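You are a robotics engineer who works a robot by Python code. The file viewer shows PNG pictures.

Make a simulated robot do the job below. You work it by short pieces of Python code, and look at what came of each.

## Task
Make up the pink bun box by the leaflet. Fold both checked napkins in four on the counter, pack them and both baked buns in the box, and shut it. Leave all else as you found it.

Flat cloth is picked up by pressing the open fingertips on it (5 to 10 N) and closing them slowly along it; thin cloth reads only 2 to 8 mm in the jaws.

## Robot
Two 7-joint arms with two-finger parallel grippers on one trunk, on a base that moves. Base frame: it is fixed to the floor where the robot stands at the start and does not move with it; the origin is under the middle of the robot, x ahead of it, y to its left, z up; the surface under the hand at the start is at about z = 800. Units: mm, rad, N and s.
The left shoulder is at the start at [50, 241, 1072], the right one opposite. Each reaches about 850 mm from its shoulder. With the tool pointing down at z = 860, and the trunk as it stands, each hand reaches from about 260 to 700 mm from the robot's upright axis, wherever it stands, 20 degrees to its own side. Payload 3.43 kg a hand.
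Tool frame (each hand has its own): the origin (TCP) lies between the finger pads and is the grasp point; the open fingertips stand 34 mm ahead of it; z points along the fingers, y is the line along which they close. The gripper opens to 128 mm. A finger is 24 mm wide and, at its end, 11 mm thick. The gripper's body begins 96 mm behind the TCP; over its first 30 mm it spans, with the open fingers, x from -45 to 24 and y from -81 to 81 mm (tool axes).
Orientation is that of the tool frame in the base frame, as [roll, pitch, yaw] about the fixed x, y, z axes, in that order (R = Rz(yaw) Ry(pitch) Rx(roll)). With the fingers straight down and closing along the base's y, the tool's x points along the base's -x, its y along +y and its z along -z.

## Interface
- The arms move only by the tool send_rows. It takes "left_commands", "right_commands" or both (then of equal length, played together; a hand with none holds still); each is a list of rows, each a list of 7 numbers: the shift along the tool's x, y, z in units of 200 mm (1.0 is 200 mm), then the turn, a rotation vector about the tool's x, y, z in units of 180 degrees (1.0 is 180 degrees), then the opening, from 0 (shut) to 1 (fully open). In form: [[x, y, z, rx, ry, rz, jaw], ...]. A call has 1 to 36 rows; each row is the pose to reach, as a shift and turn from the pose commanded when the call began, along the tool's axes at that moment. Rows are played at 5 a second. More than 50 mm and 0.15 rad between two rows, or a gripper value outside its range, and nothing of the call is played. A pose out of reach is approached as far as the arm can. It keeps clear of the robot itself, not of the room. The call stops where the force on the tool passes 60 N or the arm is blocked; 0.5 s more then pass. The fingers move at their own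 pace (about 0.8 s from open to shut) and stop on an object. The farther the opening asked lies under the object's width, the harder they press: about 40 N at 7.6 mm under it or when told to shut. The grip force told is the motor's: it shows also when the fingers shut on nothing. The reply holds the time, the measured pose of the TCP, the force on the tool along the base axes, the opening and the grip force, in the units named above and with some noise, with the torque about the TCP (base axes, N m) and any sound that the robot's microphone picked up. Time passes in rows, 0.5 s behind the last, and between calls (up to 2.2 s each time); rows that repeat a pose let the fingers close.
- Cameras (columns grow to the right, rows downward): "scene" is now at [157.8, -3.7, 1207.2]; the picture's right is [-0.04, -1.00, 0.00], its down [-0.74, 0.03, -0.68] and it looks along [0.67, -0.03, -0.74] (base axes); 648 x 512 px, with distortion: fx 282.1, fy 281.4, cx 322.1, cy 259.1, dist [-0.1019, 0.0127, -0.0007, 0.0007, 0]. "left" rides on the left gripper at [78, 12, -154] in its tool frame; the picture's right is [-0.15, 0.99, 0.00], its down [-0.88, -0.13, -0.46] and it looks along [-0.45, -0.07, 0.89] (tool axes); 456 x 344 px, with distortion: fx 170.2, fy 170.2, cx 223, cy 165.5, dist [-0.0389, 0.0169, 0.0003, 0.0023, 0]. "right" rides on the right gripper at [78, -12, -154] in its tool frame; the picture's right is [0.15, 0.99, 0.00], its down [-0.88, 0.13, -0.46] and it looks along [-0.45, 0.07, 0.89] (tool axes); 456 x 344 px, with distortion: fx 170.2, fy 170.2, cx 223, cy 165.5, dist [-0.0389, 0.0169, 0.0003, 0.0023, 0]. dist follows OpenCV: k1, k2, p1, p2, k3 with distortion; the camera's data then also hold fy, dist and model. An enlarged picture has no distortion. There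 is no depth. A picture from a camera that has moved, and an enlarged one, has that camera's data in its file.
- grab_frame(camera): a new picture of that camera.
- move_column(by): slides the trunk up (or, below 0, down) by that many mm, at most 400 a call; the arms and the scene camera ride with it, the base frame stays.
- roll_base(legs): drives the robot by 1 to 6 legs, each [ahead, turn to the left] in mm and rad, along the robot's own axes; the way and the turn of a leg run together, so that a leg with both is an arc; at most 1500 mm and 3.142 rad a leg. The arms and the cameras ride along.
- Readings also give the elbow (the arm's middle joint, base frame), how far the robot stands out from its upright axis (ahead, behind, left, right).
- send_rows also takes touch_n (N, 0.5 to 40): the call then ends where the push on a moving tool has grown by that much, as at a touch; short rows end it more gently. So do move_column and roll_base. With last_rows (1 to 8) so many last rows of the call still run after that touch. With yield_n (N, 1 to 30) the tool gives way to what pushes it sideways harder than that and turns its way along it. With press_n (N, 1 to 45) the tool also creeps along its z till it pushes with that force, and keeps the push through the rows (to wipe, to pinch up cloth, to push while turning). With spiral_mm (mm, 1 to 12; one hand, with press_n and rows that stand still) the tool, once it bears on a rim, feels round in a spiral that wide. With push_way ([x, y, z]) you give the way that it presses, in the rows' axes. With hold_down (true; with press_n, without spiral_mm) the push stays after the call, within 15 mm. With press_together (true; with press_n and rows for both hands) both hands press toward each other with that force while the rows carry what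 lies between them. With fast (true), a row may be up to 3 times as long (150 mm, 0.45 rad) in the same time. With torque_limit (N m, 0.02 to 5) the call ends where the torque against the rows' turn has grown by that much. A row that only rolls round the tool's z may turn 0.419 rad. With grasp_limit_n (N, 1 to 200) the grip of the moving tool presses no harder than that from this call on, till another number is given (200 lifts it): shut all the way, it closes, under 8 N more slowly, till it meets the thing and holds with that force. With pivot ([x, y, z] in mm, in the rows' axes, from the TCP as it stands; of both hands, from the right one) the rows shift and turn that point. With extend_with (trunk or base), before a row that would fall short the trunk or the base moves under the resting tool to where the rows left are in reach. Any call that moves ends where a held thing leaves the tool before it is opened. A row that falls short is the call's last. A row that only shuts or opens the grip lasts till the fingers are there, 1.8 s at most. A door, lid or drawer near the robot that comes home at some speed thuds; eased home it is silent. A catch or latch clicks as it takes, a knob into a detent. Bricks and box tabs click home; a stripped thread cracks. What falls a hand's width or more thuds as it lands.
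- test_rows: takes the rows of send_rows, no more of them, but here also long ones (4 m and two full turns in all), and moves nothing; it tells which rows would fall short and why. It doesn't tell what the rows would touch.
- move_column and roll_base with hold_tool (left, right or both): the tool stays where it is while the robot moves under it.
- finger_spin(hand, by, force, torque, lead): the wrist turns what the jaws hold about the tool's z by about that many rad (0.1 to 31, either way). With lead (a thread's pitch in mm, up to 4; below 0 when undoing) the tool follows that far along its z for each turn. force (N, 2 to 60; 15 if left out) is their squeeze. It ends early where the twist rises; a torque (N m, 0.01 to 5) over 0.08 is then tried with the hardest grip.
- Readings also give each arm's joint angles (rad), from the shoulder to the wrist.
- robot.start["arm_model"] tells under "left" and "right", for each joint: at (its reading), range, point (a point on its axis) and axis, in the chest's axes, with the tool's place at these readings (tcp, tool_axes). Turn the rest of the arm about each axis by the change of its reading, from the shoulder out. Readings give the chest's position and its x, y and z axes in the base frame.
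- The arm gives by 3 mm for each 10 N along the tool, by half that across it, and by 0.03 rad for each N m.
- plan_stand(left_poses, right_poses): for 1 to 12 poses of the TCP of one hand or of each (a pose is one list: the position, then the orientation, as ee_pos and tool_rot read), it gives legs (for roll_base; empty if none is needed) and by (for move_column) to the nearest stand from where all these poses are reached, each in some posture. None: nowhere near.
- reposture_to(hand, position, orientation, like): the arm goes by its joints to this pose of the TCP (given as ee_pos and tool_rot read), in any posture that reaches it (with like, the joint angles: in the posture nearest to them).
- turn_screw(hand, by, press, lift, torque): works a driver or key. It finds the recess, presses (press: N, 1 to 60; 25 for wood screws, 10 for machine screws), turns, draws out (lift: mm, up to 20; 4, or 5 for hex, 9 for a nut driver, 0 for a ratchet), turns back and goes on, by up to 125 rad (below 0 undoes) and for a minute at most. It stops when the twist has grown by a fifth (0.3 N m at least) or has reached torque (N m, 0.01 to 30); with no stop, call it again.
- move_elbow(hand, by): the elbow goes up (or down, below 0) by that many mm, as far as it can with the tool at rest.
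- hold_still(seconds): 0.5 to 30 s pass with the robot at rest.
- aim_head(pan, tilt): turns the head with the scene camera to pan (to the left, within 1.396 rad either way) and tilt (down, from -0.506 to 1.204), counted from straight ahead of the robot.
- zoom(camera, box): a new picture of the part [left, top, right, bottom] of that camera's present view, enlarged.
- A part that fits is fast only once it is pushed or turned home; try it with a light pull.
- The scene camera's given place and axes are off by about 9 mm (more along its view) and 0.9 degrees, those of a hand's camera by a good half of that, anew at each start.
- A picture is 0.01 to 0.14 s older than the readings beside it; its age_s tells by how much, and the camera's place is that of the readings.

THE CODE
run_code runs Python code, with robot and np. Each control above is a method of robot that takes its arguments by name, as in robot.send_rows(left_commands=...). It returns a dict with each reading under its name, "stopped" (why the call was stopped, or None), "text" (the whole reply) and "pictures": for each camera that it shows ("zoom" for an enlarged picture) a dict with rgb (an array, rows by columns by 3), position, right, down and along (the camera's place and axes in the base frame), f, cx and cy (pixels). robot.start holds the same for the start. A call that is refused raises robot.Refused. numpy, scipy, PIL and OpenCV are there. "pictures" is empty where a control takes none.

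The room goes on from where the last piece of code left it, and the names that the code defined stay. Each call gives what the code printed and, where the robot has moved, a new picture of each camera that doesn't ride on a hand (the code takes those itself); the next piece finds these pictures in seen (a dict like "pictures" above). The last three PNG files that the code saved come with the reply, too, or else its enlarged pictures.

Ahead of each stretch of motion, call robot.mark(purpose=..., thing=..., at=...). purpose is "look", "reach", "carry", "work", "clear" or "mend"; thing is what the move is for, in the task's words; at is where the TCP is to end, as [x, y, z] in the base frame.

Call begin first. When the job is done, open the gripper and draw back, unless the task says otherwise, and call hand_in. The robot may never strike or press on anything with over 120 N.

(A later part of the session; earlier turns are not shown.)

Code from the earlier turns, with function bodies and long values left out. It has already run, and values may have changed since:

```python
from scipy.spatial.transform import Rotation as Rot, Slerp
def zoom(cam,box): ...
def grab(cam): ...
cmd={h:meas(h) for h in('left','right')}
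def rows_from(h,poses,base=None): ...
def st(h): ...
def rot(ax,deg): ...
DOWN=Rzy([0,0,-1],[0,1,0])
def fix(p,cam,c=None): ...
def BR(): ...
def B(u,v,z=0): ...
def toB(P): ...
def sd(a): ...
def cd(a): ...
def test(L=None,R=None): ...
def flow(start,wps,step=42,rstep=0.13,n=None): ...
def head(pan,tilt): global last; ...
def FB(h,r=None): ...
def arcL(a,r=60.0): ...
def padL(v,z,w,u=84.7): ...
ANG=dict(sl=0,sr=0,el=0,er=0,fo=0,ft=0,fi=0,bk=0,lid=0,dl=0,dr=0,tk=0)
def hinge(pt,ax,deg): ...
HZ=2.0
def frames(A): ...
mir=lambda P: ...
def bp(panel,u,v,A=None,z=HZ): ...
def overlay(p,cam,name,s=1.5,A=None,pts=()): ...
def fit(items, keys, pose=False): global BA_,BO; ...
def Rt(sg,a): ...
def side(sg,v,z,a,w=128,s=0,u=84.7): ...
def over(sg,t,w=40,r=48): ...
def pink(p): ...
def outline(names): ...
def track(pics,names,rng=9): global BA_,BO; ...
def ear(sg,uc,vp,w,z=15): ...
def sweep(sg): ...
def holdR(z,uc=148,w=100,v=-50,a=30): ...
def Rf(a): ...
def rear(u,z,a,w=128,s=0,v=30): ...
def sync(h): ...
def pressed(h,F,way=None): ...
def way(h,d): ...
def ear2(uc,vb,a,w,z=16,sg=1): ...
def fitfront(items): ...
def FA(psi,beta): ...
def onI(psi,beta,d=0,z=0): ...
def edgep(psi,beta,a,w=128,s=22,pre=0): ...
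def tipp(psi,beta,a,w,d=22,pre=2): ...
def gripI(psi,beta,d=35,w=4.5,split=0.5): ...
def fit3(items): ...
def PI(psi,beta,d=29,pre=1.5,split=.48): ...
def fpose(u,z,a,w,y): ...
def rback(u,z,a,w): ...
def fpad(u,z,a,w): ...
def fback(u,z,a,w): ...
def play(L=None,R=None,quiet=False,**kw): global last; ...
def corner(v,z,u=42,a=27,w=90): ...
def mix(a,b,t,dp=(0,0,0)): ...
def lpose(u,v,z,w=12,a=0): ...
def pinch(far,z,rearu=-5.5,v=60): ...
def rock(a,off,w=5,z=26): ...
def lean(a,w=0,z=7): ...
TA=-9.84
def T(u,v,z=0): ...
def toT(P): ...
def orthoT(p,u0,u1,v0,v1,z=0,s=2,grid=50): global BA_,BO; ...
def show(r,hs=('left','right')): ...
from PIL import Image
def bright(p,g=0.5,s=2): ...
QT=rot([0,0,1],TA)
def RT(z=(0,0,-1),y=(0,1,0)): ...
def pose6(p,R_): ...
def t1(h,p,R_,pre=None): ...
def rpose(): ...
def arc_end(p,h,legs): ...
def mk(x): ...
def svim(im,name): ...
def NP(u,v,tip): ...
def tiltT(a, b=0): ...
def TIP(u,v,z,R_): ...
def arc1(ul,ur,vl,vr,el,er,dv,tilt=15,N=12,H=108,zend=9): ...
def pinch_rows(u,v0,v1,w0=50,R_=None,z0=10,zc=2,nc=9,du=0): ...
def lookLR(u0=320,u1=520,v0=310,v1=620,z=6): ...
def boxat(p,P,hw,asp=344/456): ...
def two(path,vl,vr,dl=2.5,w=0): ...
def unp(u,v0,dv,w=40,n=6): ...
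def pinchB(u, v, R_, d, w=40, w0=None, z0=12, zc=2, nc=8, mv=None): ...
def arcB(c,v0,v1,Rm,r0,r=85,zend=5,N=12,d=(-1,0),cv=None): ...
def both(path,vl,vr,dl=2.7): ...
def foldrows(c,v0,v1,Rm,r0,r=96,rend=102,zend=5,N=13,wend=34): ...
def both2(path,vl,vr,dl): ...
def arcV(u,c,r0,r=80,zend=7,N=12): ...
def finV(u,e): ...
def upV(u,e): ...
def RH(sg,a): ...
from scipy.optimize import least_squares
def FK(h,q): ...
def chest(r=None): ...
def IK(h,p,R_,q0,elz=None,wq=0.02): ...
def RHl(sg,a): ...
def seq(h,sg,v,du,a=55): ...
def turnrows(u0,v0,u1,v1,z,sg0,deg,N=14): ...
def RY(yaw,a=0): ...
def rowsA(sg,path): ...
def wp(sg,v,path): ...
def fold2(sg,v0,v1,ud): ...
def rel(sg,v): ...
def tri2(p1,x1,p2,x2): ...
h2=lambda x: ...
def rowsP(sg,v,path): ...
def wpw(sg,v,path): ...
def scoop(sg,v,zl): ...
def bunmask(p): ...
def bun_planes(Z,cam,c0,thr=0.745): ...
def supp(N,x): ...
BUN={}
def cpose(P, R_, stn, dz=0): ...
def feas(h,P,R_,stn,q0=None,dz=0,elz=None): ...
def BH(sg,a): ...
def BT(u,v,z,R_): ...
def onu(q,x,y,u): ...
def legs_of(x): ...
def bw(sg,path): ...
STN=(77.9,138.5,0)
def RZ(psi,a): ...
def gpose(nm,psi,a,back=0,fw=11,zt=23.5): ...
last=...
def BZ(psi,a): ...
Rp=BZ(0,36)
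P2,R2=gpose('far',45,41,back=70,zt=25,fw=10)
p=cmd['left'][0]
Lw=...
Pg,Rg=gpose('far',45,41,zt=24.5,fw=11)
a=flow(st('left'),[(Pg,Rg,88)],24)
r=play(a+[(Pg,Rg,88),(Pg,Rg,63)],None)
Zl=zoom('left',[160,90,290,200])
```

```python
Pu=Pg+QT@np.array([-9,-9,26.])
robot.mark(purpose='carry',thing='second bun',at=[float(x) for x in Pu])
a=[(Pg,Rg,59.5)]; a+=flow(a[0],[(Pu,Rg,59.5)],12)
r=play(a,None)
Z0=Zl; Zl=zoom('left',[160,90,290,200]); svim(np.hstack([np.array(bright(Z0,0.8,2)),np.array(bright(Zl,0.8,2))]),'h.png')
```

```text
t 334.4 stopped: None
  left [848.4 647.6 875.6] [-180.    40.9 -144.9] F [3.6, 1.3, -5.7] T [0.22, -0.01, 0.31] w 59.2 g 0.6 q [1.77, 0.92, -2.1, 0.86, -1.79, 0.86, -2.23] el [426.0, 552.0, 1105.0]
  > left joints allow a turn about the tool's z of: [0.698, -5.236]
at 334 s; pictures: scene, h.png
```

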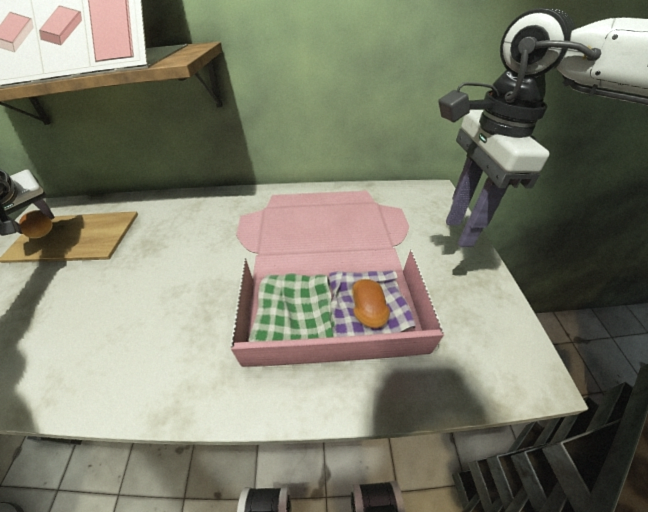

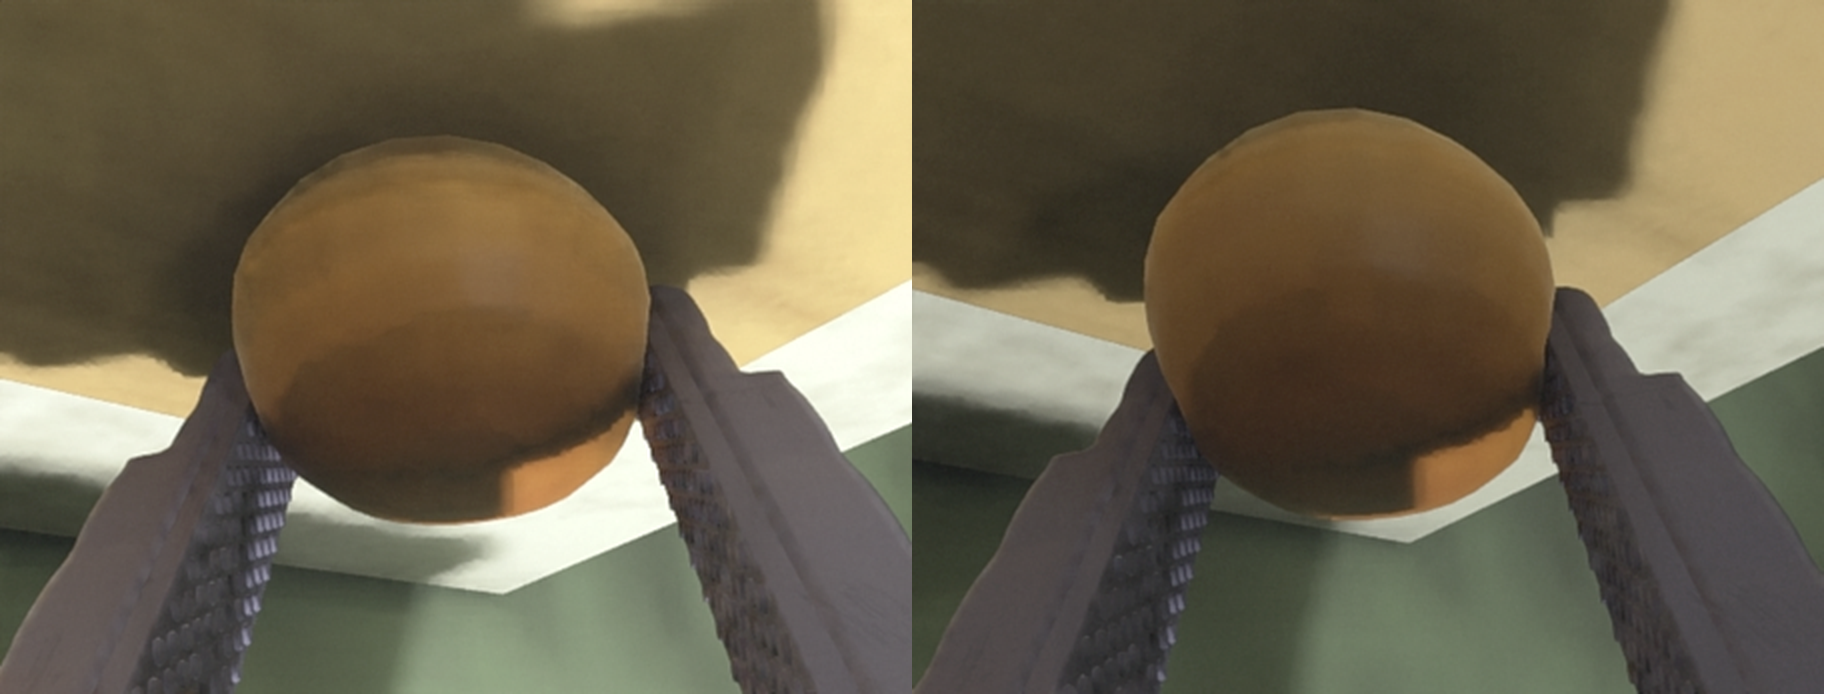

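```python
Pu2=TIP(712,755,62,Rg)
robot.mark(purpose='carry',thing='second bun',at=[float(x) for x in Pu2])
a=[(Pu,Rg,55.5)]; a+=flow(a[0],[(Pu2,Rg,55.5)],20)
r=play(a,None)
Z0=Zl; Zl=zoom('left',[160,90,290,200]); svim(np.hstack([np.array(bright(Z0,0.8,2)),np.array(bright(Zl,0.8,2))]),'h.png')
```

```text
t 336.3 stopped: None
  left [811.6 609.4 887.4] [-180.    40.9 -144.9] F [3.3, 1.5, -2.1] T [0.0, 0.2, 0.18] w 55.4 g 1.7 q [1.9, 1.04, -2.14, 1.22, -1.97, 0.98, -1.99] el [396.0, 581.0, 1120.0]
  > left joints allow a turn about the tool's z of: [1.047, -5.061]
at 336 s; pictures: scene, h.png
```

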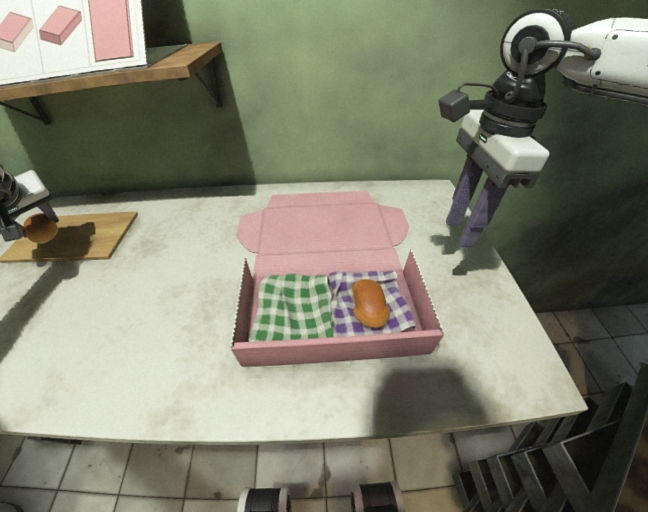

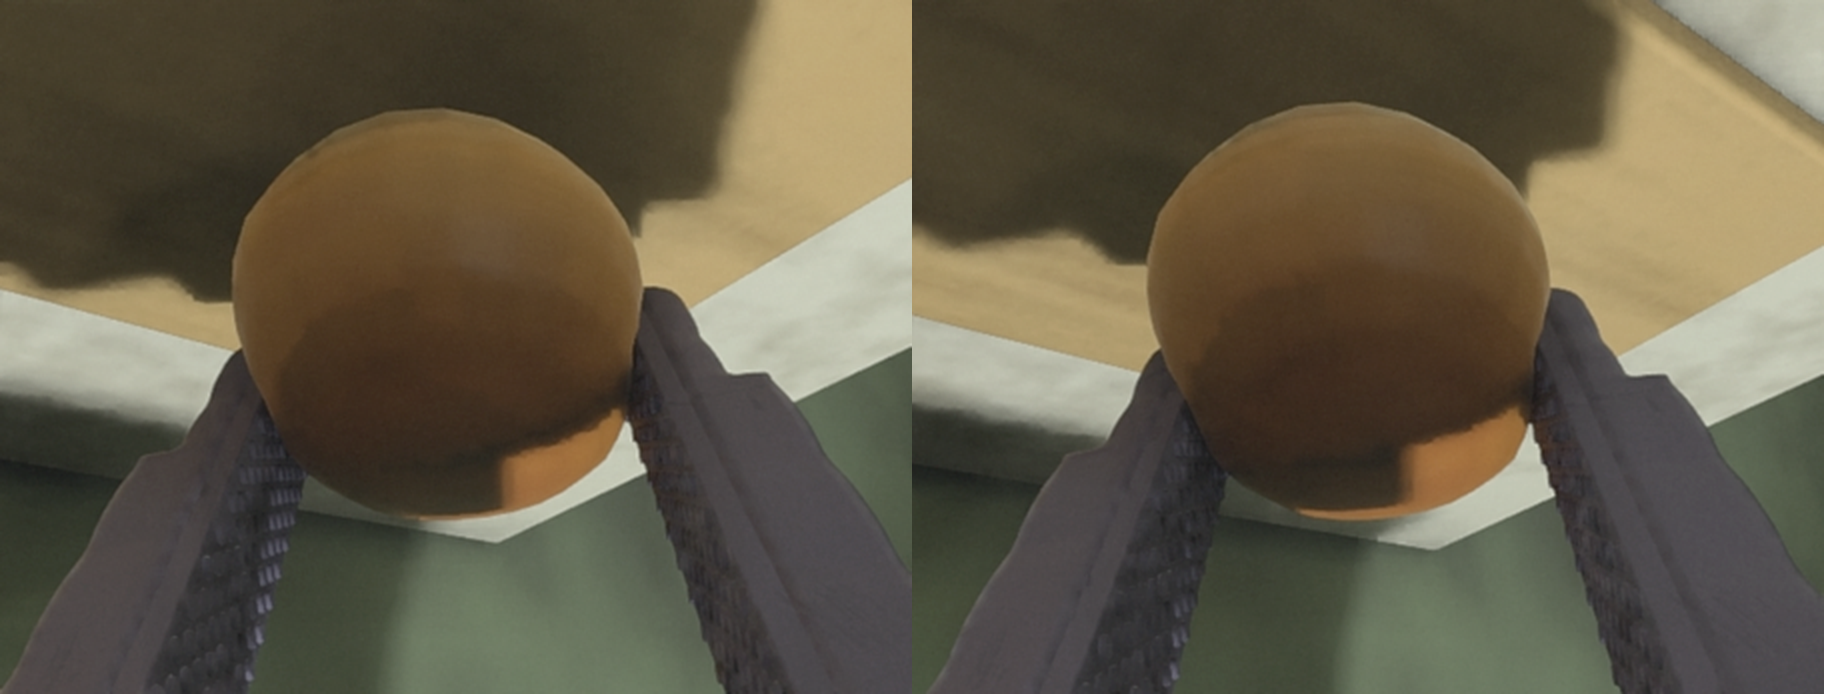

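```python
Rp=BZ(0,35); w=55.5
Lw=[(TIP(640,560,85,RZ(30,39)),RZ(30,39),w),(TIP(570,340,108,RZ(12,36)),RZ(12,36),w),(BT(106,105,100,BZ(2,35)),BZ(2,35),w),(BT(102,66,62,Rp),Rp,w),(BT(102,64,44,Rp),Rp,w)]
a=flow(st('left'),Lw,36,0.1); a+=flow(a[-1],[(BT(102,64,28,Rp),Rp,w)],10); print(len(a))
r=test(list(a),None)
if 'every row is in reach' in r['text']:
    robot.mark(purpose='carry',thing='second bun into the box',at=[float(x) for x in a[-1][0]])
    r=play(a,None)
    pL=grab('left');pR=grab('right'); Zl=zoom('left',[160,90,290,200])
    im=Image.new('RGB',(1824,700)); im.paste(bright(Zl,0.7,2),(0,0)); im.paste(bright(pR,0.8,2),(912,0)); im.save('h.png')
```

```text
22
every row is in reach
t 341.1 stopped: None
  left [520.   78.2 854.7] [179.8  35.  171.4] F [2.7, 1.0, 0.8] T [-0.09, 0.46, 0.09] w 55.4 g 1.3 q [1.94, 0.22, -1.97, 2.16, -2.02, 1.36, -1.08] el [483.0, 352.0, 1176.0]
  > left joints allow a turn about the tool's z of: [2.094, -4.538]
at 341 s; pictures: scene, h.png
```

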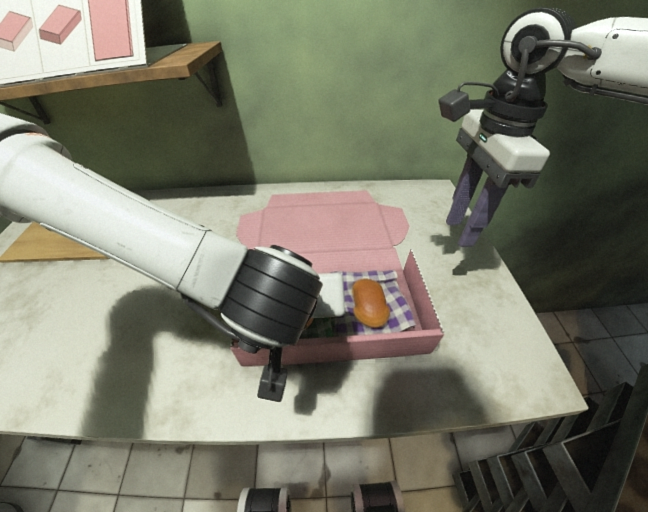

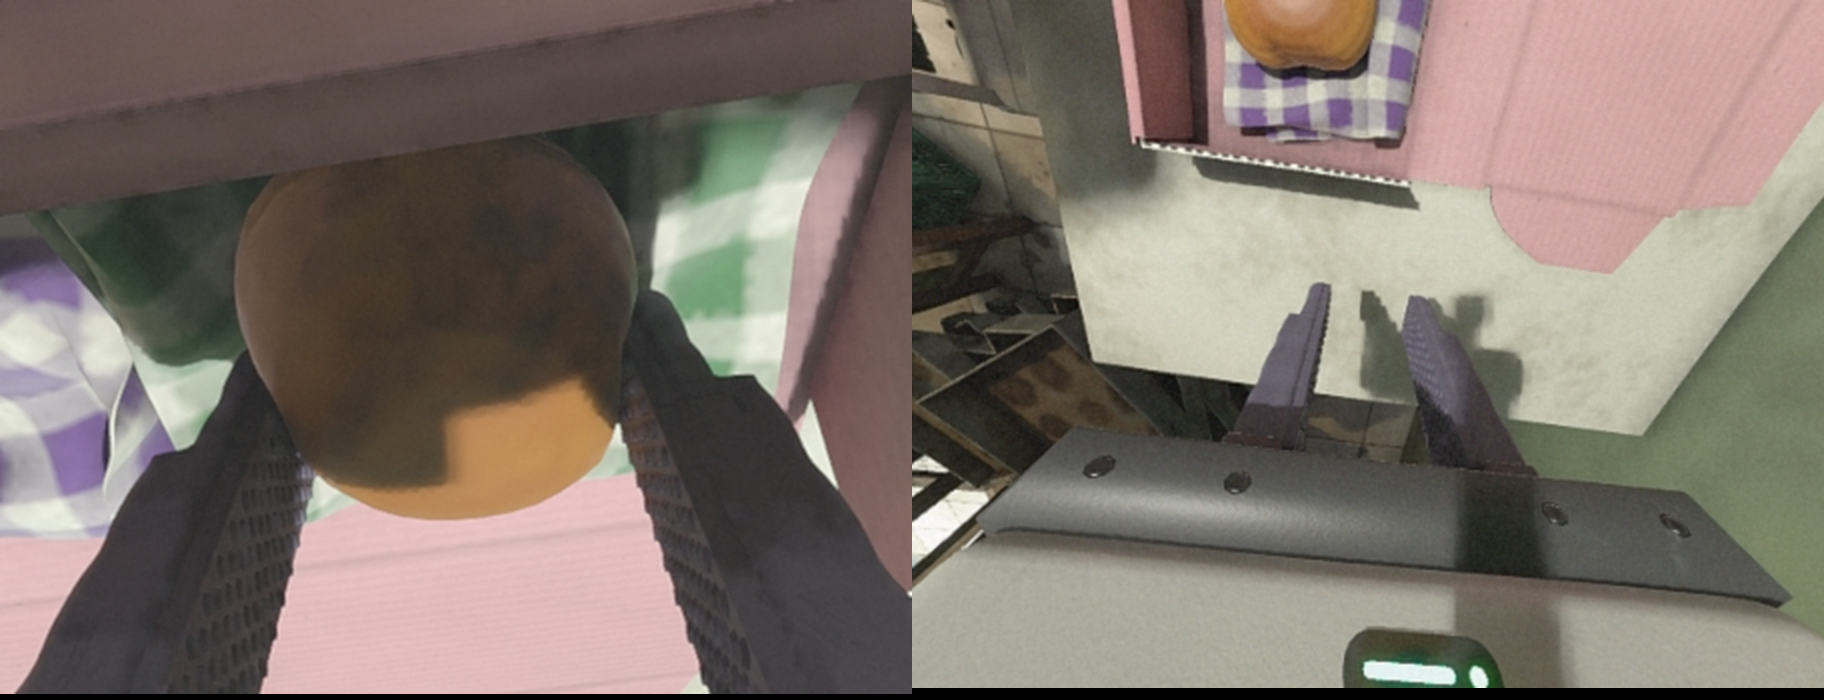

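```python
import linecache
ks=[k for k in linecache.cache if not k.endswith('.py') or 'piece' in k or 'code' in k.split('/')[-1]]
print(len(ks),ks[:3],ks[-3:]); print(play.__code__.co_filename)
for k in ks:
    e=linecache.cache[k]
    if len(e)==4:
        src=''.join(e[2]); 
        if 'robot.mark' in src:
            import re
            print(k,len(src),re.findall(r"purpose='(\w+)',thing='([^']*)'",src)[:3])
```

```text
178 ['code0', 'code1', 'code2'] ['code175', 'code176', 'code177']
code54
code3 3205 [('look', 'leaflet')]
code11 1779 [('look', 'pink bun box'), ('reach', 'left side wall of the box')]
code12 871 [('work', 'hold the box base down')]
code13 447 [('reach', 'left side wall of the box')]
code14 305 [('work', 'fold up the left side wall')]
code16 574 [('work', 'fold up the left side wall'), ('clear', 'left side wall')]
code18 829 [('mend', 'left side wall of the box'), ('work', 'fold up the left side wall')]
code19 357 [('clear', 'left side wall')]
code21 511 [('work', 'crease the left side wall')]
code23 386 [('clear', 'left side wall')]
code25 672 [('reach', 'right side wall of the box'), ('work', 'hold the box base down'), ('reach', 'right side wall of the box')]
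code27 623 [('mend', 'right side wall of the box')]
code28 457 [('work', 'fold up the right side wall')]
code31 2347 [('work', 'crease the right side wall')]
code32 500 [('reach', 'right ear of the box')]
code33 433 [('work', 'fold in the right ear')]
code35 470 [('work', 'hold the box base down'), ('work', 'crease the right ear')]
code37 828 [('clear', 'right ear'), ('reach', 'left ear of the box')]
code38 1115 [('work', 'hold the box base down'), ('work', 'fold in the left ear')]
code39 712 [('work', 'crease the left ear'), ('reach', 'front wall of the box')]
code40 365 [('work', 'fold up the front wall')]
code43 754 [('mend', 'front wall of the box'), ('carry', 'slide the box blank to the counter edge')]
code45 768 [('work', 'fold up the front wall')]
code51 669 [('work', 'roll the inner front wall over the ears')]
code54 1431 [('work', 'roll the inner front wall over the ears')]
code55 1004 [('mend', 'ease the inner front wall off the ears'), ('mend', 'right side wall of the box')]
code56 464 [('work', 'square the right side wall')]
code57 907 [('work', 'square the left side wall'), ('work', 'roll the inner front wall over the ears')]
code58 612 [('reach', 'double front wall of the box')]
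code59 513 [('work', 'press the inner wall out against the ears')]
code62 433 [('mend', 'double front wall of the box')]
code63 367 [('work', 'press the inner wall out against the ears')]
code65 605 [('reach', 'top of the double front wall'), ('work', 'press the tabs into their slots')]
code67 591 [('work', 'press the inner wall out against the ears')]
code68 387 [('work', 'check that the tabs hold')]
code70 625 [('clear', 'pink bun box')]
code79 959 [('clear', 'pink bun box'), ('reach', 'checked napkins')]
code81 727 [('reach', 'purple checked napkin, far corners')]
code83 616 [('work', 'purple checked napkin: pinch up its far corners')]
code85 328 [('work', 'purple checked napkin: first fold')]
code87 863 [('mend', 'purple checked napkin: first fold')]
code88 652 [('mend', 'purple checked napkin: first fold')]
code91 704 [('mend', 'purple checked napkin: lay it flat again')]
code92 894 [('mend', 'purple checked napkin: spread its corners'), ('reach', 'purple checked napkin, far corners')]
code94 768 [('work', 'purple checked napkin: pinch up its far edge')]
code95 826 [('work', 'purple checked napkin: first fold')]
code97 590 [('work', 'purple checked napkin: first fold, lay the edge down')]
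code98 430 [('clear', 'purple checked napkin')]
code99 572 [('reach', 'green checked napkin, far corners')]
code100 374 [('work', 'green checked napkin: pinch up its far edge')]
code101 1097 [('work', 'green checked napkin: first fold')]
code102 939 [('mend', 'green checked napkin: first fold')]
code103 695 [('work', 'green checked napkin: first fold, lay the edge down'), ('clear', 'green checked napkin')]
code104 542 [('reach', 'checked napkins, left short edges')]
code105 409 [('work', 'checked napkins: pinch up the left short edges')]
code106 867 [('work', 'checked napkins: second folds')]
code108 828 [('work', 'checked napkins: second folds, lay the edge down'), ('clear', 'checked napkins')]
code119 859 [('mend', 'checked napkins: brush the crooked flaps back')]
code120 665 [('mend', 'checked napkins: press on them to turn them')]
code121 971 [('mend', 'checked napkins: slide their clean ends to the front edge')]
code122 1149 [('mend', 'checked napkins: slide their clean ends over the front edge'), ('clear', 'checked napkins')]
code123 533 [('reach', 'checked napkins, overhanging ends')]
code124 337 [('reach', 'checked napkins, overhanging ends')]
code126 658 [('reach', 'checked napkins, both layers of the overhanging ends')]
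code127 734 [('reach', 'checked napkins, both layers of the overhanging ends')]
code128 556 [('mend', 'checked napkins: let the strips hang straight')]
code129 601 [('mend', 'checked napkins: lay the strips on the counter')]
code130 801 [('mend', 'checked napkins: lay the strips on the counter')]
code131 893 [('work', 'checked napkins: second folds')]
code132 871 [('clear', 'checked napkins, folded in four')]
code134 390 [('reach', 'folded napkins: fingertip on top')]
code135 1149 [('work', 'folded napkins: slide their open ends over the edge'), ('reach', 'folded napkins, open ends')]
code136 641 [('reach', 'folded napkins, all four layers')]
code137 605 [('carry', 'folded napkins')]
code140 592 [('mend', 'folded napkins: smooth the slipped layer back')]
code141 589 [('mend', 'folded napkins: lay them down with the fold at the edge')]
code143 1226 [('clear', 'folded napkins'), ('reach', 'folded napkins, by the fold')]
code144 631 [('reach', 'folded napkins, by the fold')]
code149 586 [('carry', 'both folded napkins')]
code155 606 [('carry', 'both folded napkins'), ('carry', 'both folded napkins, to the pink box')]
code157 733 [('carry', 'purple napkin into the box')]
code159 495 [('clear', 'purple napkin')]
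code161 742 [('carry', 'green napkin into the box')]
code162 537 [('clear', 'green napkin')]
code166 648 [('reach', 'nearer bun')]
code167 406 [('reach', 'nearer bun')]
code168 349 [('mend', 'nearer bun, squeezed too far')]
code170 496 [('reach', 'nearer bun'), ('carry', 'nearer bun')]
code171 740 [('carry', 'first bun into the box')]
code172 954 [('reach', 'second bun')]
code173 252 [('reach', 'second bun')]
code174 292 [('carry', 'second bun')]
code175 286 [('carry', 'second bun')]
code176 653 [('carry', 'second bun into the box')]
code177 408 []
at 341 s; pictures: none, as the robot has not moved
```

```python
print('HZ',HZ)
def nrm(x): x=np.array(x,float); return x/np.linalg.norm(x)
def lidF(tb,tl,tip=0,pan='lid',**k):
    F=frames({**ANG,'bk':tb,'lid':tl,**k})[pan]
    return hinge([-3,0,0],[0,-1,0],tip)@F
def Rzx(z,x): z=nrm(z); x=nrm(x-z*(x@z)); return BR()@np.c_[x,np.cross(z,x),z]
def strad(sg,F,s,av,beta,gam,w,xs=1,n=0.):
    # rear pad's tip at lid point (s,|v|=av,n); tool z inward, tilted by beta to the inner side and by gam toward the tuck
    es,en=F[:3,0],F[:3,2]; inw=np.array([0,-sg,0.])
    z=cd(gam)*(cd(beta)*inw-sd(beta)*en)-sd(gam)*es
    R_=Rzx(z,xs*es); y=R_[:,1]; 
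    k=np.sign(y@(BR()@(cd(beta)*en+sd(beta)*inw)))
    P=B(*(F@np.array([233+s,sg*av,n,1]))[:3])
    return (P-34*R_[:,2]+k*w/2*y,R_,w)
def chk(h,poses,q=None,every=1):
    for i,(p,R_,w) in enumerate(poses):
        q,e,ea,pts=feas(h,p,R_,STN,q)
        lo=min(toB(p+R_@np.array(c))[2] for c in [(x,y,zz) for x in(-45,24) for y in(-81,81) for zz in(-96,-126)]+[(x,y*(w/2+11),34) for x in(-12,12) for y in(-1,1)])
        if i%every==0 or e>1 or ea>0.01: print(i,'tips',np.round(toB(p+34*R_[:,2])),'wristT',np.round(toT(p-236*R_[:,2])),'camB',np.round(toB(p+R_@np.array([78,0,-154]))),'low %.0f'%lo,'err %.1f %.3f'%(e,ea),np.round(q,2))
    return q
Rseq=[strad(-1,lidF(-5,-2,12),75,212,28,-35,45,n=-16),strad(-1,lidF(-5,-2,12),108,155,26,-33,45,n=-14),
      strad(-1,lidF(15,6),112,145,20,-25,45),strad(-1,lidF(35,12),120,130,10,-12,42),strad(-1,lidF(55,20),135,115,3,0,38),strad(-1,lidF(72,30),160,108,0,6,34),strad(-1,lidF(66,30),203,106,0,8,30)]
def tuckpose(tb,tl,tau,w=0,rho=42,av=104,gam=8):
    F=lidF(tb,tl,0,'tk',tk=tau); es=F[:3,0]
    R_=Rzx(cd(gam)*np.array([0,1.,0])-sd(gam)*es,es); P=B(*(F@np.array([396+rho,-av,1.15,1]))[:3])
    return (P-34*R_[:,2],R_,w)
q=chk('right',Rseq+[tuckpose(60,30,t) for t in(0,40,80,120,150)])
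def wallL(z,w,tip=0,v=-5): 
    M=hinge([-3,0,0],[0,-1,0],tip); R_=BH(1,tip); return (BT(*(M@np.array([2.3,v,z,1]))[:3],R_),R_,w)
q=chk('left',[wallL(90,36),wallL(30,0),wallL(30,0,12)])
```

```text
HZ 2.0
0 tips [ 303. -201.   54.] wristT [ 566. -293.  144.] camB [ 251. -377.  143.] low 11 err 0.0 0.000 [ 1.4  1.1 -1.7  1.4 -0.1  0.5 -0.5]
1 tips [ 336. -145.   59.] wristT [ 606. -244.  145.] camB [ 291. -325.  143.] low 14 err 0.0 0.000 [ 1.4  0.9 -1.7  1.3 -0.1  0.5 -0.4]
2 tips [ 329. -137.   76.] wristT [ 618. -262.  114.] camB [ 295. -328.  138.] low 2 err 0.0 0.000 [ 1.2  0.8 -1.5  1.1 -0.   0.8 -0.8]
3 tips [ 290. -126.  139.] wristT [ 645. -281.  129.] camB [ 290. -323.  190.] low 45 err 0.0 0.000 [ 1.2  0.8 -1.4  0.9 -0.   1.2 -1.1]
4 tips [ 225. -114.  188.] wristT [ 638. -278.  192.] camB [ 235. -302.  266.] low 126 err 0.0 0.000 [ 1.3  0.8 -1.4  1.1 -0.1  1.3 -1.4]
5 tips [ 142. -108.  215.] wristT [ 562. -273.  243.] camB [ 121. -287.  310.] low 168 err 0.0 0.000 [ 1.3  1.1 -1.3  1.5 -0.2  1.2 -1.7]
6 tips [ 161. -106.  260.] wristT [ 584. -269.  297.] camB [ 151. -281.  363.] low 225 err 0.0 0.000 [ 1.4  1.  -1.3  1.4 -0.3  1.2 -1.5]
7 tips [ 202. -104.  262.] wristT [ 629. -266.  299.] camB [ 202. -279.  365.] low 235 err 0.0 0.000 [ 1.5  0.9 -1.3  1.2 -0.3  1.3 -1.4]
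8 tips [ 175. -104.  252.] wristT [ 577. -267.  281.] camB [ 109. -279.  331.] low 180 err 0.0 0.000 [ 1.3  1.  -1.2  1.5 -0.3  1.1 -2. ]
9 tips [ 160. -104.  228.] wristT [ 550. -268.  234.] camB [  58. -279.  246.] low 143 err 0.0 0.000 [ 1.1  1.1 -1.   1.6 -0.3  1.1 -2.8]
10 tips [ 165. -104.  199.] wristT [ 559. -268.  181.] camB [  75. -279.  148.] low 106 err 5.5 0.019 [ 0.7  0.   0.5  1.5 -1.6  2.  -3. ]
11 tips [ 180. -104.  184.] wristT [ 587. -267.  151.] camB [ 128. -279.   94.] low 103 err 94.3 0.307 [ 0.7 -0.   0.6  1.8 -1.6  2.  -3. ]
0 tips [ 2. -5. 90.] wristT [420.  96. 360.] camB [  2. -83. 278.] low 90 err 0.0 0.000 [ 2.   0.1 -1.7  1.8 -1.2  1.4  0.1]
1 tips [ 2. -5. 30.] wristT [420.  96. 300.] camB [  2. -83. 218.] low 30 err 0.0 0.000 [ 1.9  0.1 -1.8  1.8 -1.3  1.3  0.1]
2 tips [-4. -5. 30.] wristT [358.  94. 295.] camB [-43. -83. 214.] low 28 err 0.0 0.000 [ 2.   0.  -1.8  2.  -1.5  1.3  0.3]
at 341 s; pictures: none, as the robot has not moved
```

```python
def tuckpose(tb,tl,tau,w=0,rho=42,av=104,gam=8,xs=-1):
    F=lidF(tb,tl,0,'tk',tk=tau); es=F[:3,0]
    R_=Rzx(cd(gam)*np.array([0,1.,0])-sd(gam)*es,xs*es); P=B(*(F@np.array([396+rho,-av,1.15,1]))[:3])
    return (P-34*R_[:,2],R_,w)
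pre=strad(-1,lidF(-5,-2,12),78,215,32,-35,45,-1,n=-18)
Rseq=[pre,strad(-1,lidF(-5,-2,12),108,155,30,-33,45,-1,n=-14),
      strad(-1,lidF(15,6),112,148,30,-25,45,-1),strad(-1,lidF(35,12),120,135,18,-10,42,-1),strad(-1,lidF(55,20),135,115,6,0,38,-1),strad(-1,lidF(72,30),160,108,0,6,34,-1),strad(-1,lidF(66,30),203,106,0,8,30,-1)]
Rm=Slerp([0,1],Rot.from_matrix([cmd['right'][1],pre[1]]))
b=flow(st('right'),[(B(250,-250,120),Rm(0.55).as_matrix(),45),pre],40,0.13); print(len(b))
q=chk('right',b,None,3)
q=chk('right',Rseq+[tuckpose(60,30,t) for t in(0,40,80,120,150)],q)
r=robot.test_rows(right_commands=rows_from('right',b+Rseq[1:]+[tuckpose(60,30,t) for t in(0,40,80,120,150)])); print(r['text'])
```

```text
14
0 tips [ 162. -220.  114.] wristT [ 571. -119.  384.] camB [ 148. -144.  303.] low 112 err 0.0 0.000 [ 2.1  0.8 -2.   1.6 -1.2  1.5 -0.9]
3 tips [ 219. -238.  107.] wristT [ 559. -167.  361.] camB [ 137. -187.  285.] low 95 err 0.0 0.000 [ 2.1  0.9 -2.   1.6 -1.4  1.2 -1.2]
6 tips [ 262. -241.   96.] wristT [ 549. -214.  315.] camB [ 124. -228.  245.] low 76 err 0.0 0.000 [ 1.9  1.1 -1.9  1.7 -1.4  0.9 -1.6]
9 tips [ 290. -229.   80.] wristT [ 549. -254.  249.] camB [ 119. -265.  184.] low 53 err 0.0 0.000 [ 1.7  1.1 -1.8  1.6 -1.2  0.6 -2.2]
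12 tips [ 305. -207.   55.] wristT [ 565. -284.  166.] camB [ 128. -293.  105.] low 23 err 0.0 0.000 [ 1.   1.1 -1.1  1.4 -0.9  0.6 -3. ]
0 tips [ 306. -203.   51.] wristT [ 568. -287.  155.] camB [ 130. -296.   94.] low 19 err 0.0 0.000 [ 0.8  0.9 -0.8  1.4 -1.1  0.8 -3. ]
1 tips [ 336. -144.   58.] wristT [ 605. -235.  158.] camB [ 163. -244.  101.] low 25 err 0.0 0.000 [ 0.9  0.8 -0.8  1.3 -1.2  0.8 -2.9]
2 tips [ 329. -137.   75.] wristT [ 605. -244.  148.] camB [ 164. -256.   85.] low 32 err 13.7 0.069 [ 0.7  0.6 -0.3  1.4 -1.6  1.  -3. ]
3 tips [ 290. -129.  138.] wristT [ 625. -276.  160.] camB [ 177. -292.   94.] low 78 err 61.2 0.304 [ 0.6  0.5 -0.1  1.6 -1.6  1.2 -3. ]
4 tips [ 225. -113.  188.] wristT [ 624. -276.  196.] camB [ 186. -300.  118.] low 148 err 114.5 0.503 [ 0.7  0.4  0.   1.9 -1.6  1.5 -3. ]
5 tips [ 142. -108.  215.] wristT [ 562. -273.  243.] camB [ 154. -303.  159.] low 188 err 169.3 0.497 [ 0.8  0.2  0.4  2.2 -1.4  2.  -3. ]
6 tips [ 161. -106.  260.] wristT [ 584. -269.  297.] camB [ 167. -303.  209.] low 246 err 145.2 0.449 [ 0.9  0.2  0.3  2.  -1.4  2.  -3. ]
7 tips [ 202. -104.  262.] wristT [ 629. -266.  299.] camB [ 202. -301.  210.] low 250 err 146.5 0.471 [ 1.   0.1  0.3  1.9 -1.5  2.  -3. ]
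8 tips [ 175. -104.  252.] wristT [ 577. -267.  281.] camB [ 208. -301.  213.] low 196 err 230.8 0.655 [ 1.1  0.2  0.3  2.5 -1.5  2.  -3. ]
9 tips [ 160. -104.  228.] wristT [ 550. -268.  234.] camB [ 211. -301.  219.] low 147 err 285.0 0.950 [ 1.5  0.3 -0.1  2.5 -1.6  2.  -3. ]
10 tips [ 165. -104.  199.] wristT [ 559. -268.  181.] camB [ 209. -301.  225.] low 96 err 138.1 0.715 [ 2.3  1.  -2.3  1.6 -2.9 -1.  -3. ]
11 tips [ 180. -104.  184.] wristT [ 587. -267.  151.] camB [ 205. -301.  228.] low 85 err 219.2 1.031 [ 3.   0.5 -2.5  2.5 -2.9  0.5 -3. ]
right hand would fall short: row 16, 17, 18, 19, 21, 22 (row 16: joint 7 at its end (1 is at the shoulder); short by 8.0 mm and 0.122 rad; another posture of the arm reaches the last pose; with extend_with the robot looks for a place from which the rows are in reach)
at 341 s; pictures: scene
```

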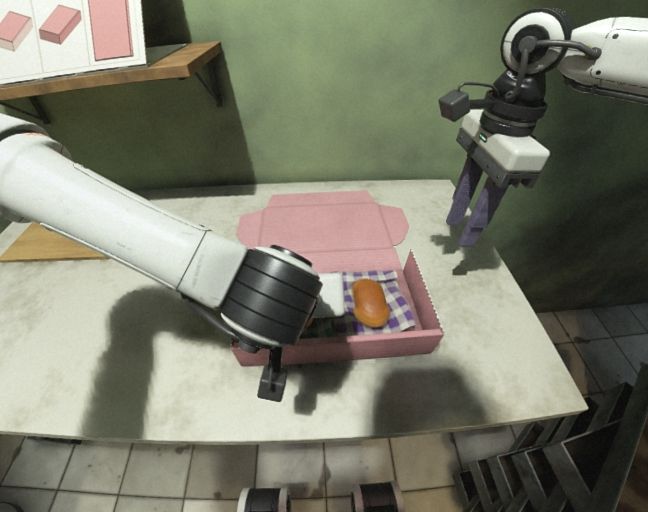

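```python
def fromchest(p,Rc,stn=None,dz=0):
    stn=stn or STN; Q=rot([0,0,1],TA+stn[2]); o=T(stn[0],stn[1],274+dz)+Q@np.array([-2,0,0]); return o+Q@p,Q@Rc
qs=np.array(last['right_joint angles']); qt,e,ea,_=feas('right',pre[0],pre[1],STN,np.array([1.45,1.1,-1.7,1.4,-0.2,0.5,2.6])); print(qt,e,ea)
W=[]
for t in (0.15,0.3,0.45,0.6,0.75,0.88):
    p,Rc,_=FK('right',qs+(qt-qs)*t); p,R_=fromchest(p,Rc)
    tips=B(150,-215,115)*(1-t)+(pre[0]+34*pre[1][:,2])*t+BR()@np.array([0,-25,12])*np.sin(np.pi*t)
    W.append((tips-34*R_[:,2],R_,45))
bR=flow(st('right'),W+[pre],40,0.14); print(len(bR))
q=chk('right',bR,None,4)
q=chk('right',Rseq+[tuckpose(60,30,t) for t in(0,40,80,120,150)],q)
r=robot.test_rows(right_commands=rows_from('right',bR[::2]+[bR[-1]]+Rseq[1:]+[tuckpose(60,30,t) for t in(0,40,80,120,150)])); print(r['text'])
p=cmd['left'][0]
Lw=[(p-48*Rp[:,2]+[0,0,6],Rp,88),(BT(40,40,108,BR()@rot([0,1,0],-18)@rot([0,0,1],40)@DOWN),BR()@rot([0,1,0],-18)@rot([0,0,1],40)@DOWN,55),wallL(88,34),wallL(32,32)]
aL=[(p,Rp,86)]; aL+=flow(aL[0],Lw,24,0.11,len(bR)-3); print(len(aL))
r=robot.test_rows(left_commands=rows_from('left',aL)); print(r['text'])
```

```text
[ 1.5  1.1 -1.8  1.4 -0.2  0.5  2.8] 2.961506599476072e-05 2.2163911016658514e-07
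37
0 tips [ 152. -216.  115.] wristT [ 578. -120.  384.] camB [ 160. -144.  305.] low 114 err 0.0 0.000 [ 2.1  0.7 -2.   1.5 -1.1  1.5 -0.8]
4 tips [ 171. -224.  111.] wristT [ 604. -183.  373.] camB [ 220. -205.  308.] low 104 err 0.0 0.000 [ 2.1  0.8 -2.   1.4 -1.   1.5 -0.5]
8 tips [ 189. -230.  107.] wristT [ 624. -238.  352.] camB [ 265. -275.  291.] low 92 err 0.0 0.000 [ 2.   0.8 -2.   1.2 -0.8  1.4 -0.2]
12 tips [ 207. -234.  103.] wristT [ 634. -282.  324.] camB [ 285. -344.  255.] low 83 err 0.0 0.000 [ 1.9  0.8 -2.1  1.1 -0.7  1.4  0.1]
16 tips [ 225. -234.   97.] wristT [ 633. -314.  292.] camB [ 278. -396.  207.] low 72 err 0.0 0.000 [ 1.9  0.9 -2.1  1.  -0.5  1.3  0.5]
20 tips [ 242. -232.   89.] wristT [ 626. -333.  258.] camB [ 249. -423.  158.] low 66 err 0.0 0.000 [ 1.8  0.9 -2.1  1.  -0.3  1.2  0.9]
24 tips [ 259. -227.   81.] wristT [ 615. -339.  224.] camB [ 209. -421.  116.] low 66 err 0.0 0.000 [ 1.8  0.9 -2.2  1.1 -0.2  1.1  1.3]
28 tips [ 275. -220.   71.] wristT [ 599. -331.  195.] camB [ 168. -392.   91.] low 52 err 0.0 0.000 [ 1.8  0.9 -2.2  1.2  0.   0.9  1.7]
32 tips [ 292. -211.   61.] wristT [ 582. -312.  170.] camB [ 139. -343.   85.] low 32 err 0.0 0.000 [ 1.8  1.  -2.3  1.3  0.2  0.7  2.1]
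36 tips [ 306. -203.   51.] wristT [ 568. -287.  155.] camB [ 130. -296.   94.] low 19 err 0.0 0.000 [ 1.8  1.  -2.3  1.4  0.4  0.5  2.4]
0 tips [ 306. -203.   51.] wristT [ 568. -287.  155.] camB [ 130. -296.   94.] low 19 err 0.0 0.000 [ 1.8  1.  -2.3  1.4  0.4  0.5  2.4]
1 tips [ 336. -144.   58.] wristT [ 605. -235.  158.] camB [ 163. -244.  101.] low 25 err 0.0 0.000 [ 1.7  0.8 -2.2  1.3  0.4  0.5  2.4]
2 tips [ 329. -137.   75.] wristT [ 605. -244.  148.] camB [ 164. -256.   85.] low 32 err 0.0 0.000 [ 1.6  0.8 -2.1  1.3  0.4  0.6  2.1]
3 tips [ 290. -129.  138.] wristT [ 625. -276.  160.] camB [ 177. -292.   94.] low 78 err 0.0 0.000 [ 1.6  0.8 -2.   1.1  0.3  1.   1.9]
4 tips [ 225. -113.  188.] wristT [ 624. -276.  196.] camB [ 186. -300.  118.] low 148 err 0.0 0.000 [ 1.6  0.9 -1.9  1.1  0.2  1.2  1.5]
5 tips [ 142. -108.  215.] wristT [ 562. -273.  243.] camB [ 154. -303.  159.] low 188 err 0.0 0.000 [ 1.7  1.1 -1.9  1.5  0.   1.2  1.2]
6 tips [ 161. -106.  260.] wristT [ 584. -269.  297.] camB [ 167. -303.  209.] low 246 err 0.0 0.000 [ 1.8  1.  -1.9  1.4  0.   1.2  1.4]
7 tips [ 202. -104.  262.] wristT [ 629. -266.  299.] camB [ 202. -301.  210.] low 250 err 0.0 0.000 [ 1.8  0.9 -1.9  1.2  0.1  1.3  1.5]
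8 tips [ 175. -104.  252.] wristT [ 577. -267.  281.] camB [ 208. -301.  213.] low 196 err 0.0 0.000 [ 1.7  1.1 -1.7  1.5 -0.   1.1  0.9]
9 tips [ 160. -104.  228.] wristT [ 550. -268.  234.] camB [ 211. -301.  219.] low 147 err 0.0 0.000 [ 1.5  1.1 -1.6  1.6 -0.   1.   0.1]
10 tips [ 165. -104.  199.] wristT [ 559. -268.  181.] camB [ 209. -301.  225.] low 96 err 0.0 0.000 [ 1.3  1.1 -1.4  1.5  0.   1.1 -0.7]
11 tips [ 180. -104.  184.] wristT [ 587. -267.  151.] camB [ 205. -301.  228.] low 85 err 0.0 0.000 [ 1.1  1.  -1.3  1.3 -0.   1.2 -1.3]
right hand would fall short: row 13, 14, 15, 16, 17, 18, 19, 22, 23, 24, 25, 27, 28 (row 13: the arm is stretched; short by 9.0 mm and 5.253 rad; another posture of the arm reaches the last pose; with extend_with the robot looks for a place from which the rows are in reach)
35
every row is in reach
at 341 s; pictures: scene
```

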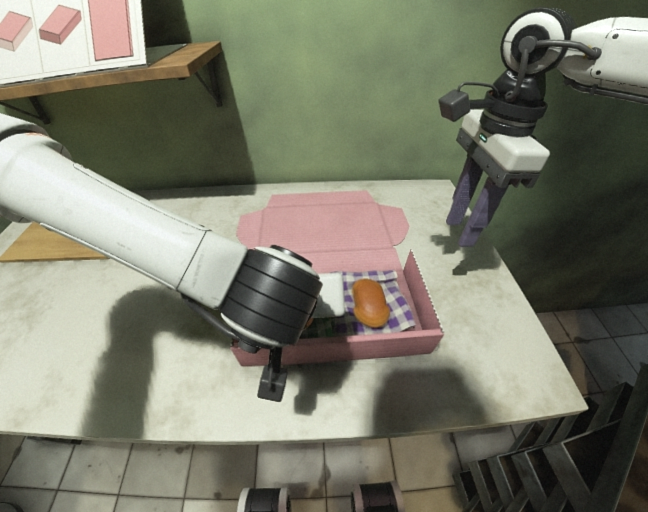

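```python
def rows_from(h,poses,base=None):
    p0,R0_=base or cmd[h]; out=[]; prev=np.zeros(3)
    for p,R_,w in poses:
        d=R0_.T@(np.array(p)-p0)/200; rv=Rot.from_matrix(R0_.T@R_).as_rotvec()/np.pi; n=np.linalg.norm(rv)
        if n>1e-6:
            alt=rv*(1-2/n)
            if np.linalg.norm(alt-prev)<np.linalg.norm(rv-prev): rv=alt
        prev=rv
        out.append([float(x) for x in list(d)+list(rv)]+[float(np.clip(w/128,0,1))])
    return out
bR=flow(st('right'),W+[pre],40,0.146); print(len(bR))
r=robot.test_rows(right_commands=rows_from('right',bR[::2]+[bR[-1]]+Rseq[1:]+[tuckpose(60,30,t) for t in(0,40,80,120,150)])); print(r['text'])
```

```text
35
every row is in reach
at 341 s; pictures: scene
```

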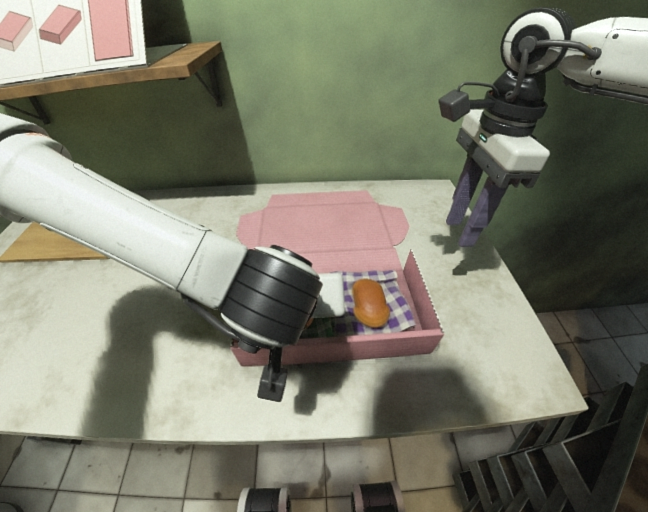

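```python
aL=[(p,Rp,86)]; aL+=flow(aL[0],Lw[:3],24,0.11); n=len(aL); print(n)
robot.mark(purpose='reach',thing='front wall and lid of the box',at=[float(x) for x in aL[-1][0]])
r=play(aL,bR[:n])
pL=grab('left');pR=grab('right');pS=grab('scene')
overlay(pL,'left','l.png',2.5); overlay(pR,'right','r.png',2.5)
```

```text
20
t 345.6 stopped: None
  left [429.9  22.4 921.5] [-179.8   -0.2  -98.6] F [0.4, 1.3, -1.4] T [-0.34, 0.2, -0.04] w 35.9 g 0.1 q [1.94, 0.12, -1.66, 1.78, -1.22, 1.45, 0.08] el [478.0, 319.0, 1185.0]
  right [ 624.1 -261.5  910. ] [-143.7   39.6  -62. ] F [1.1, -0.5, 2.5] T [-0.55, 0.11, -0.08] w 45.5 g 0.1 q [1.83, 0.9, -2.13, 1.05, -0.32, 1.23, 0.94] el [267.0, -386.0, 1116.0]
  > left joints allow a turn about the tool's z of: [3.142, -3.665]
  > right joints allow a turn about the tool's z of: [2.269, -4.189]
at 346 s; pictures: scene, l.png, r.png
```

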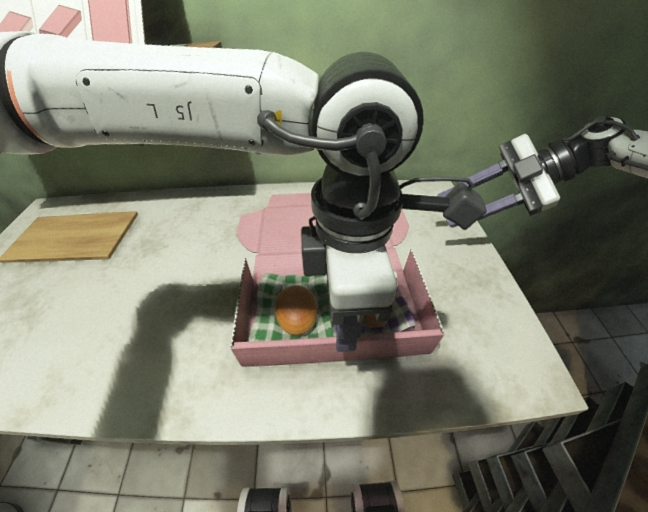

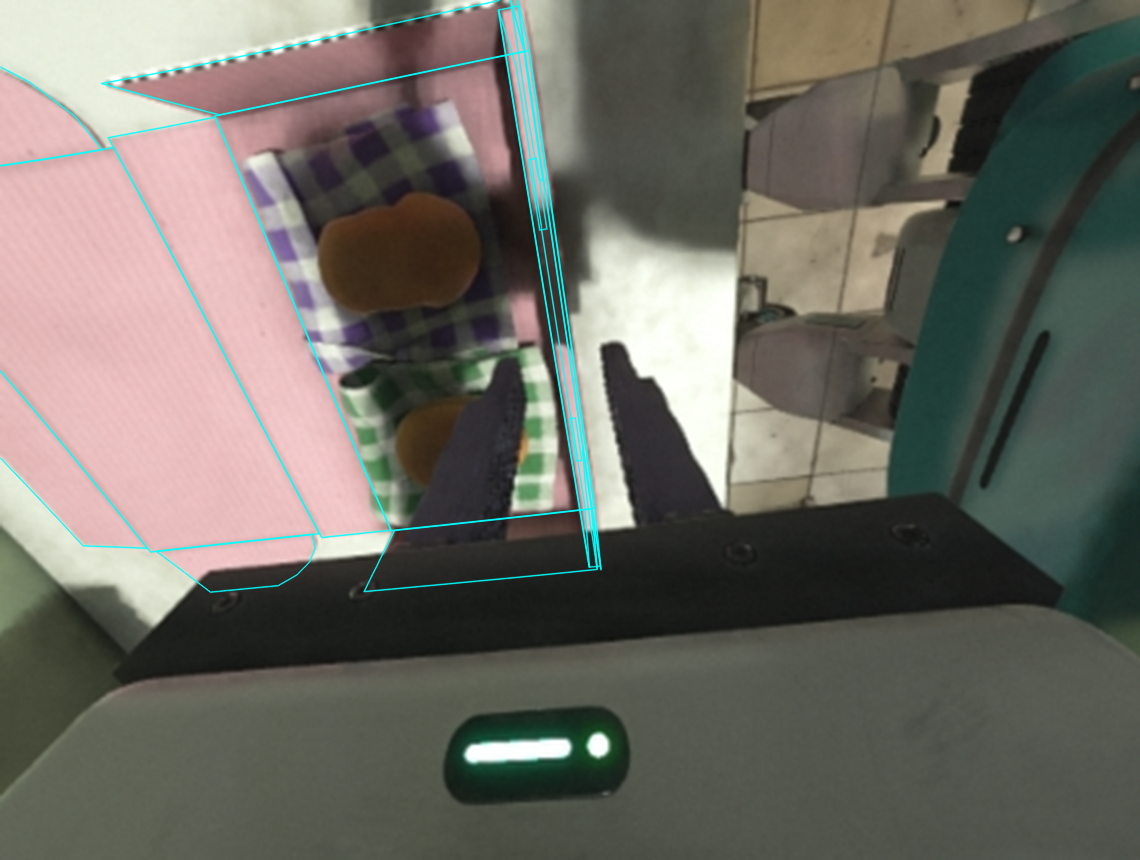

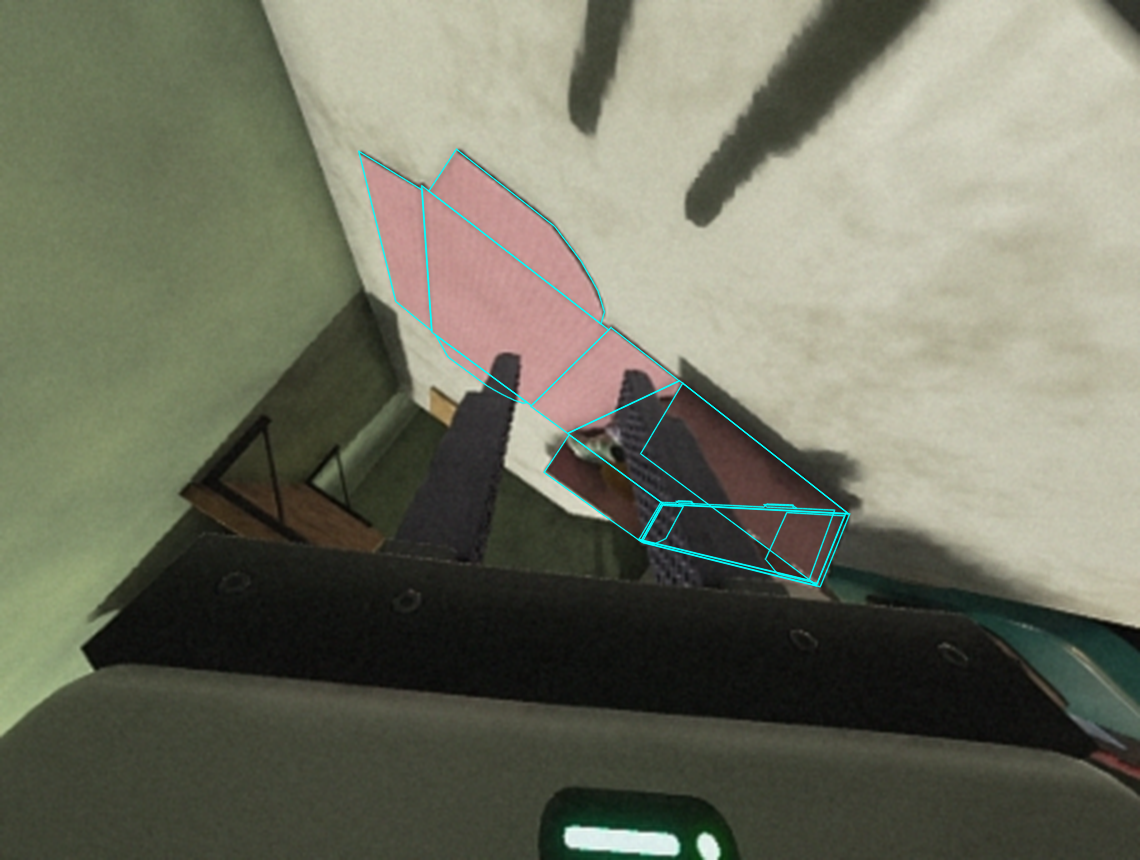

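```python
aL=flow(st('left'),[wallL(32,30)],14); aL+=[wallL(32,0)]*5
robot.mark(purpose='reach',thing='front wall and lid of the box',at=[float(x) for x in aL[-1][0]])
r=play(aL,bR[n:],grasp_limit_n=35)
pL=grab('left');pR=grab('right')
overlay(pL,'left','l.png',2); overlay(pR,'right','r.png',2.5)
```

```text
t 349.0 stopped: None
  left [429.9  22.4 865.5] [-179.9    0.   -98.5] F [1.6, 2.6, -0.5] T [-0.49, 0.27, 0.03] w 8.6 g 30.1 q [1.86, 0.1, -1.75, 1.81, -1.33, 1.37, 0.11] el [486.0, 312.0, 1158.0]
  right [ 677.2 -237.9  864.5] [114.4  21.9 139.7] F [1.4, -2.5, 0.5] T [-0.13, 0.13, 0.29] w 45.5 g 0.1 q [1.72, 1.0, -2.2, 1.4, 0.23, 0.49, 2.44] el [243.0, -402.0, 1089.0]
  > left joints allow a turn about the tool's z of: [3.142, -3.316]
  > right joints allow a turn about the tool's z of: [0.873, -6.283]
at 349 s; pictures: scene, l.png, r.png
```

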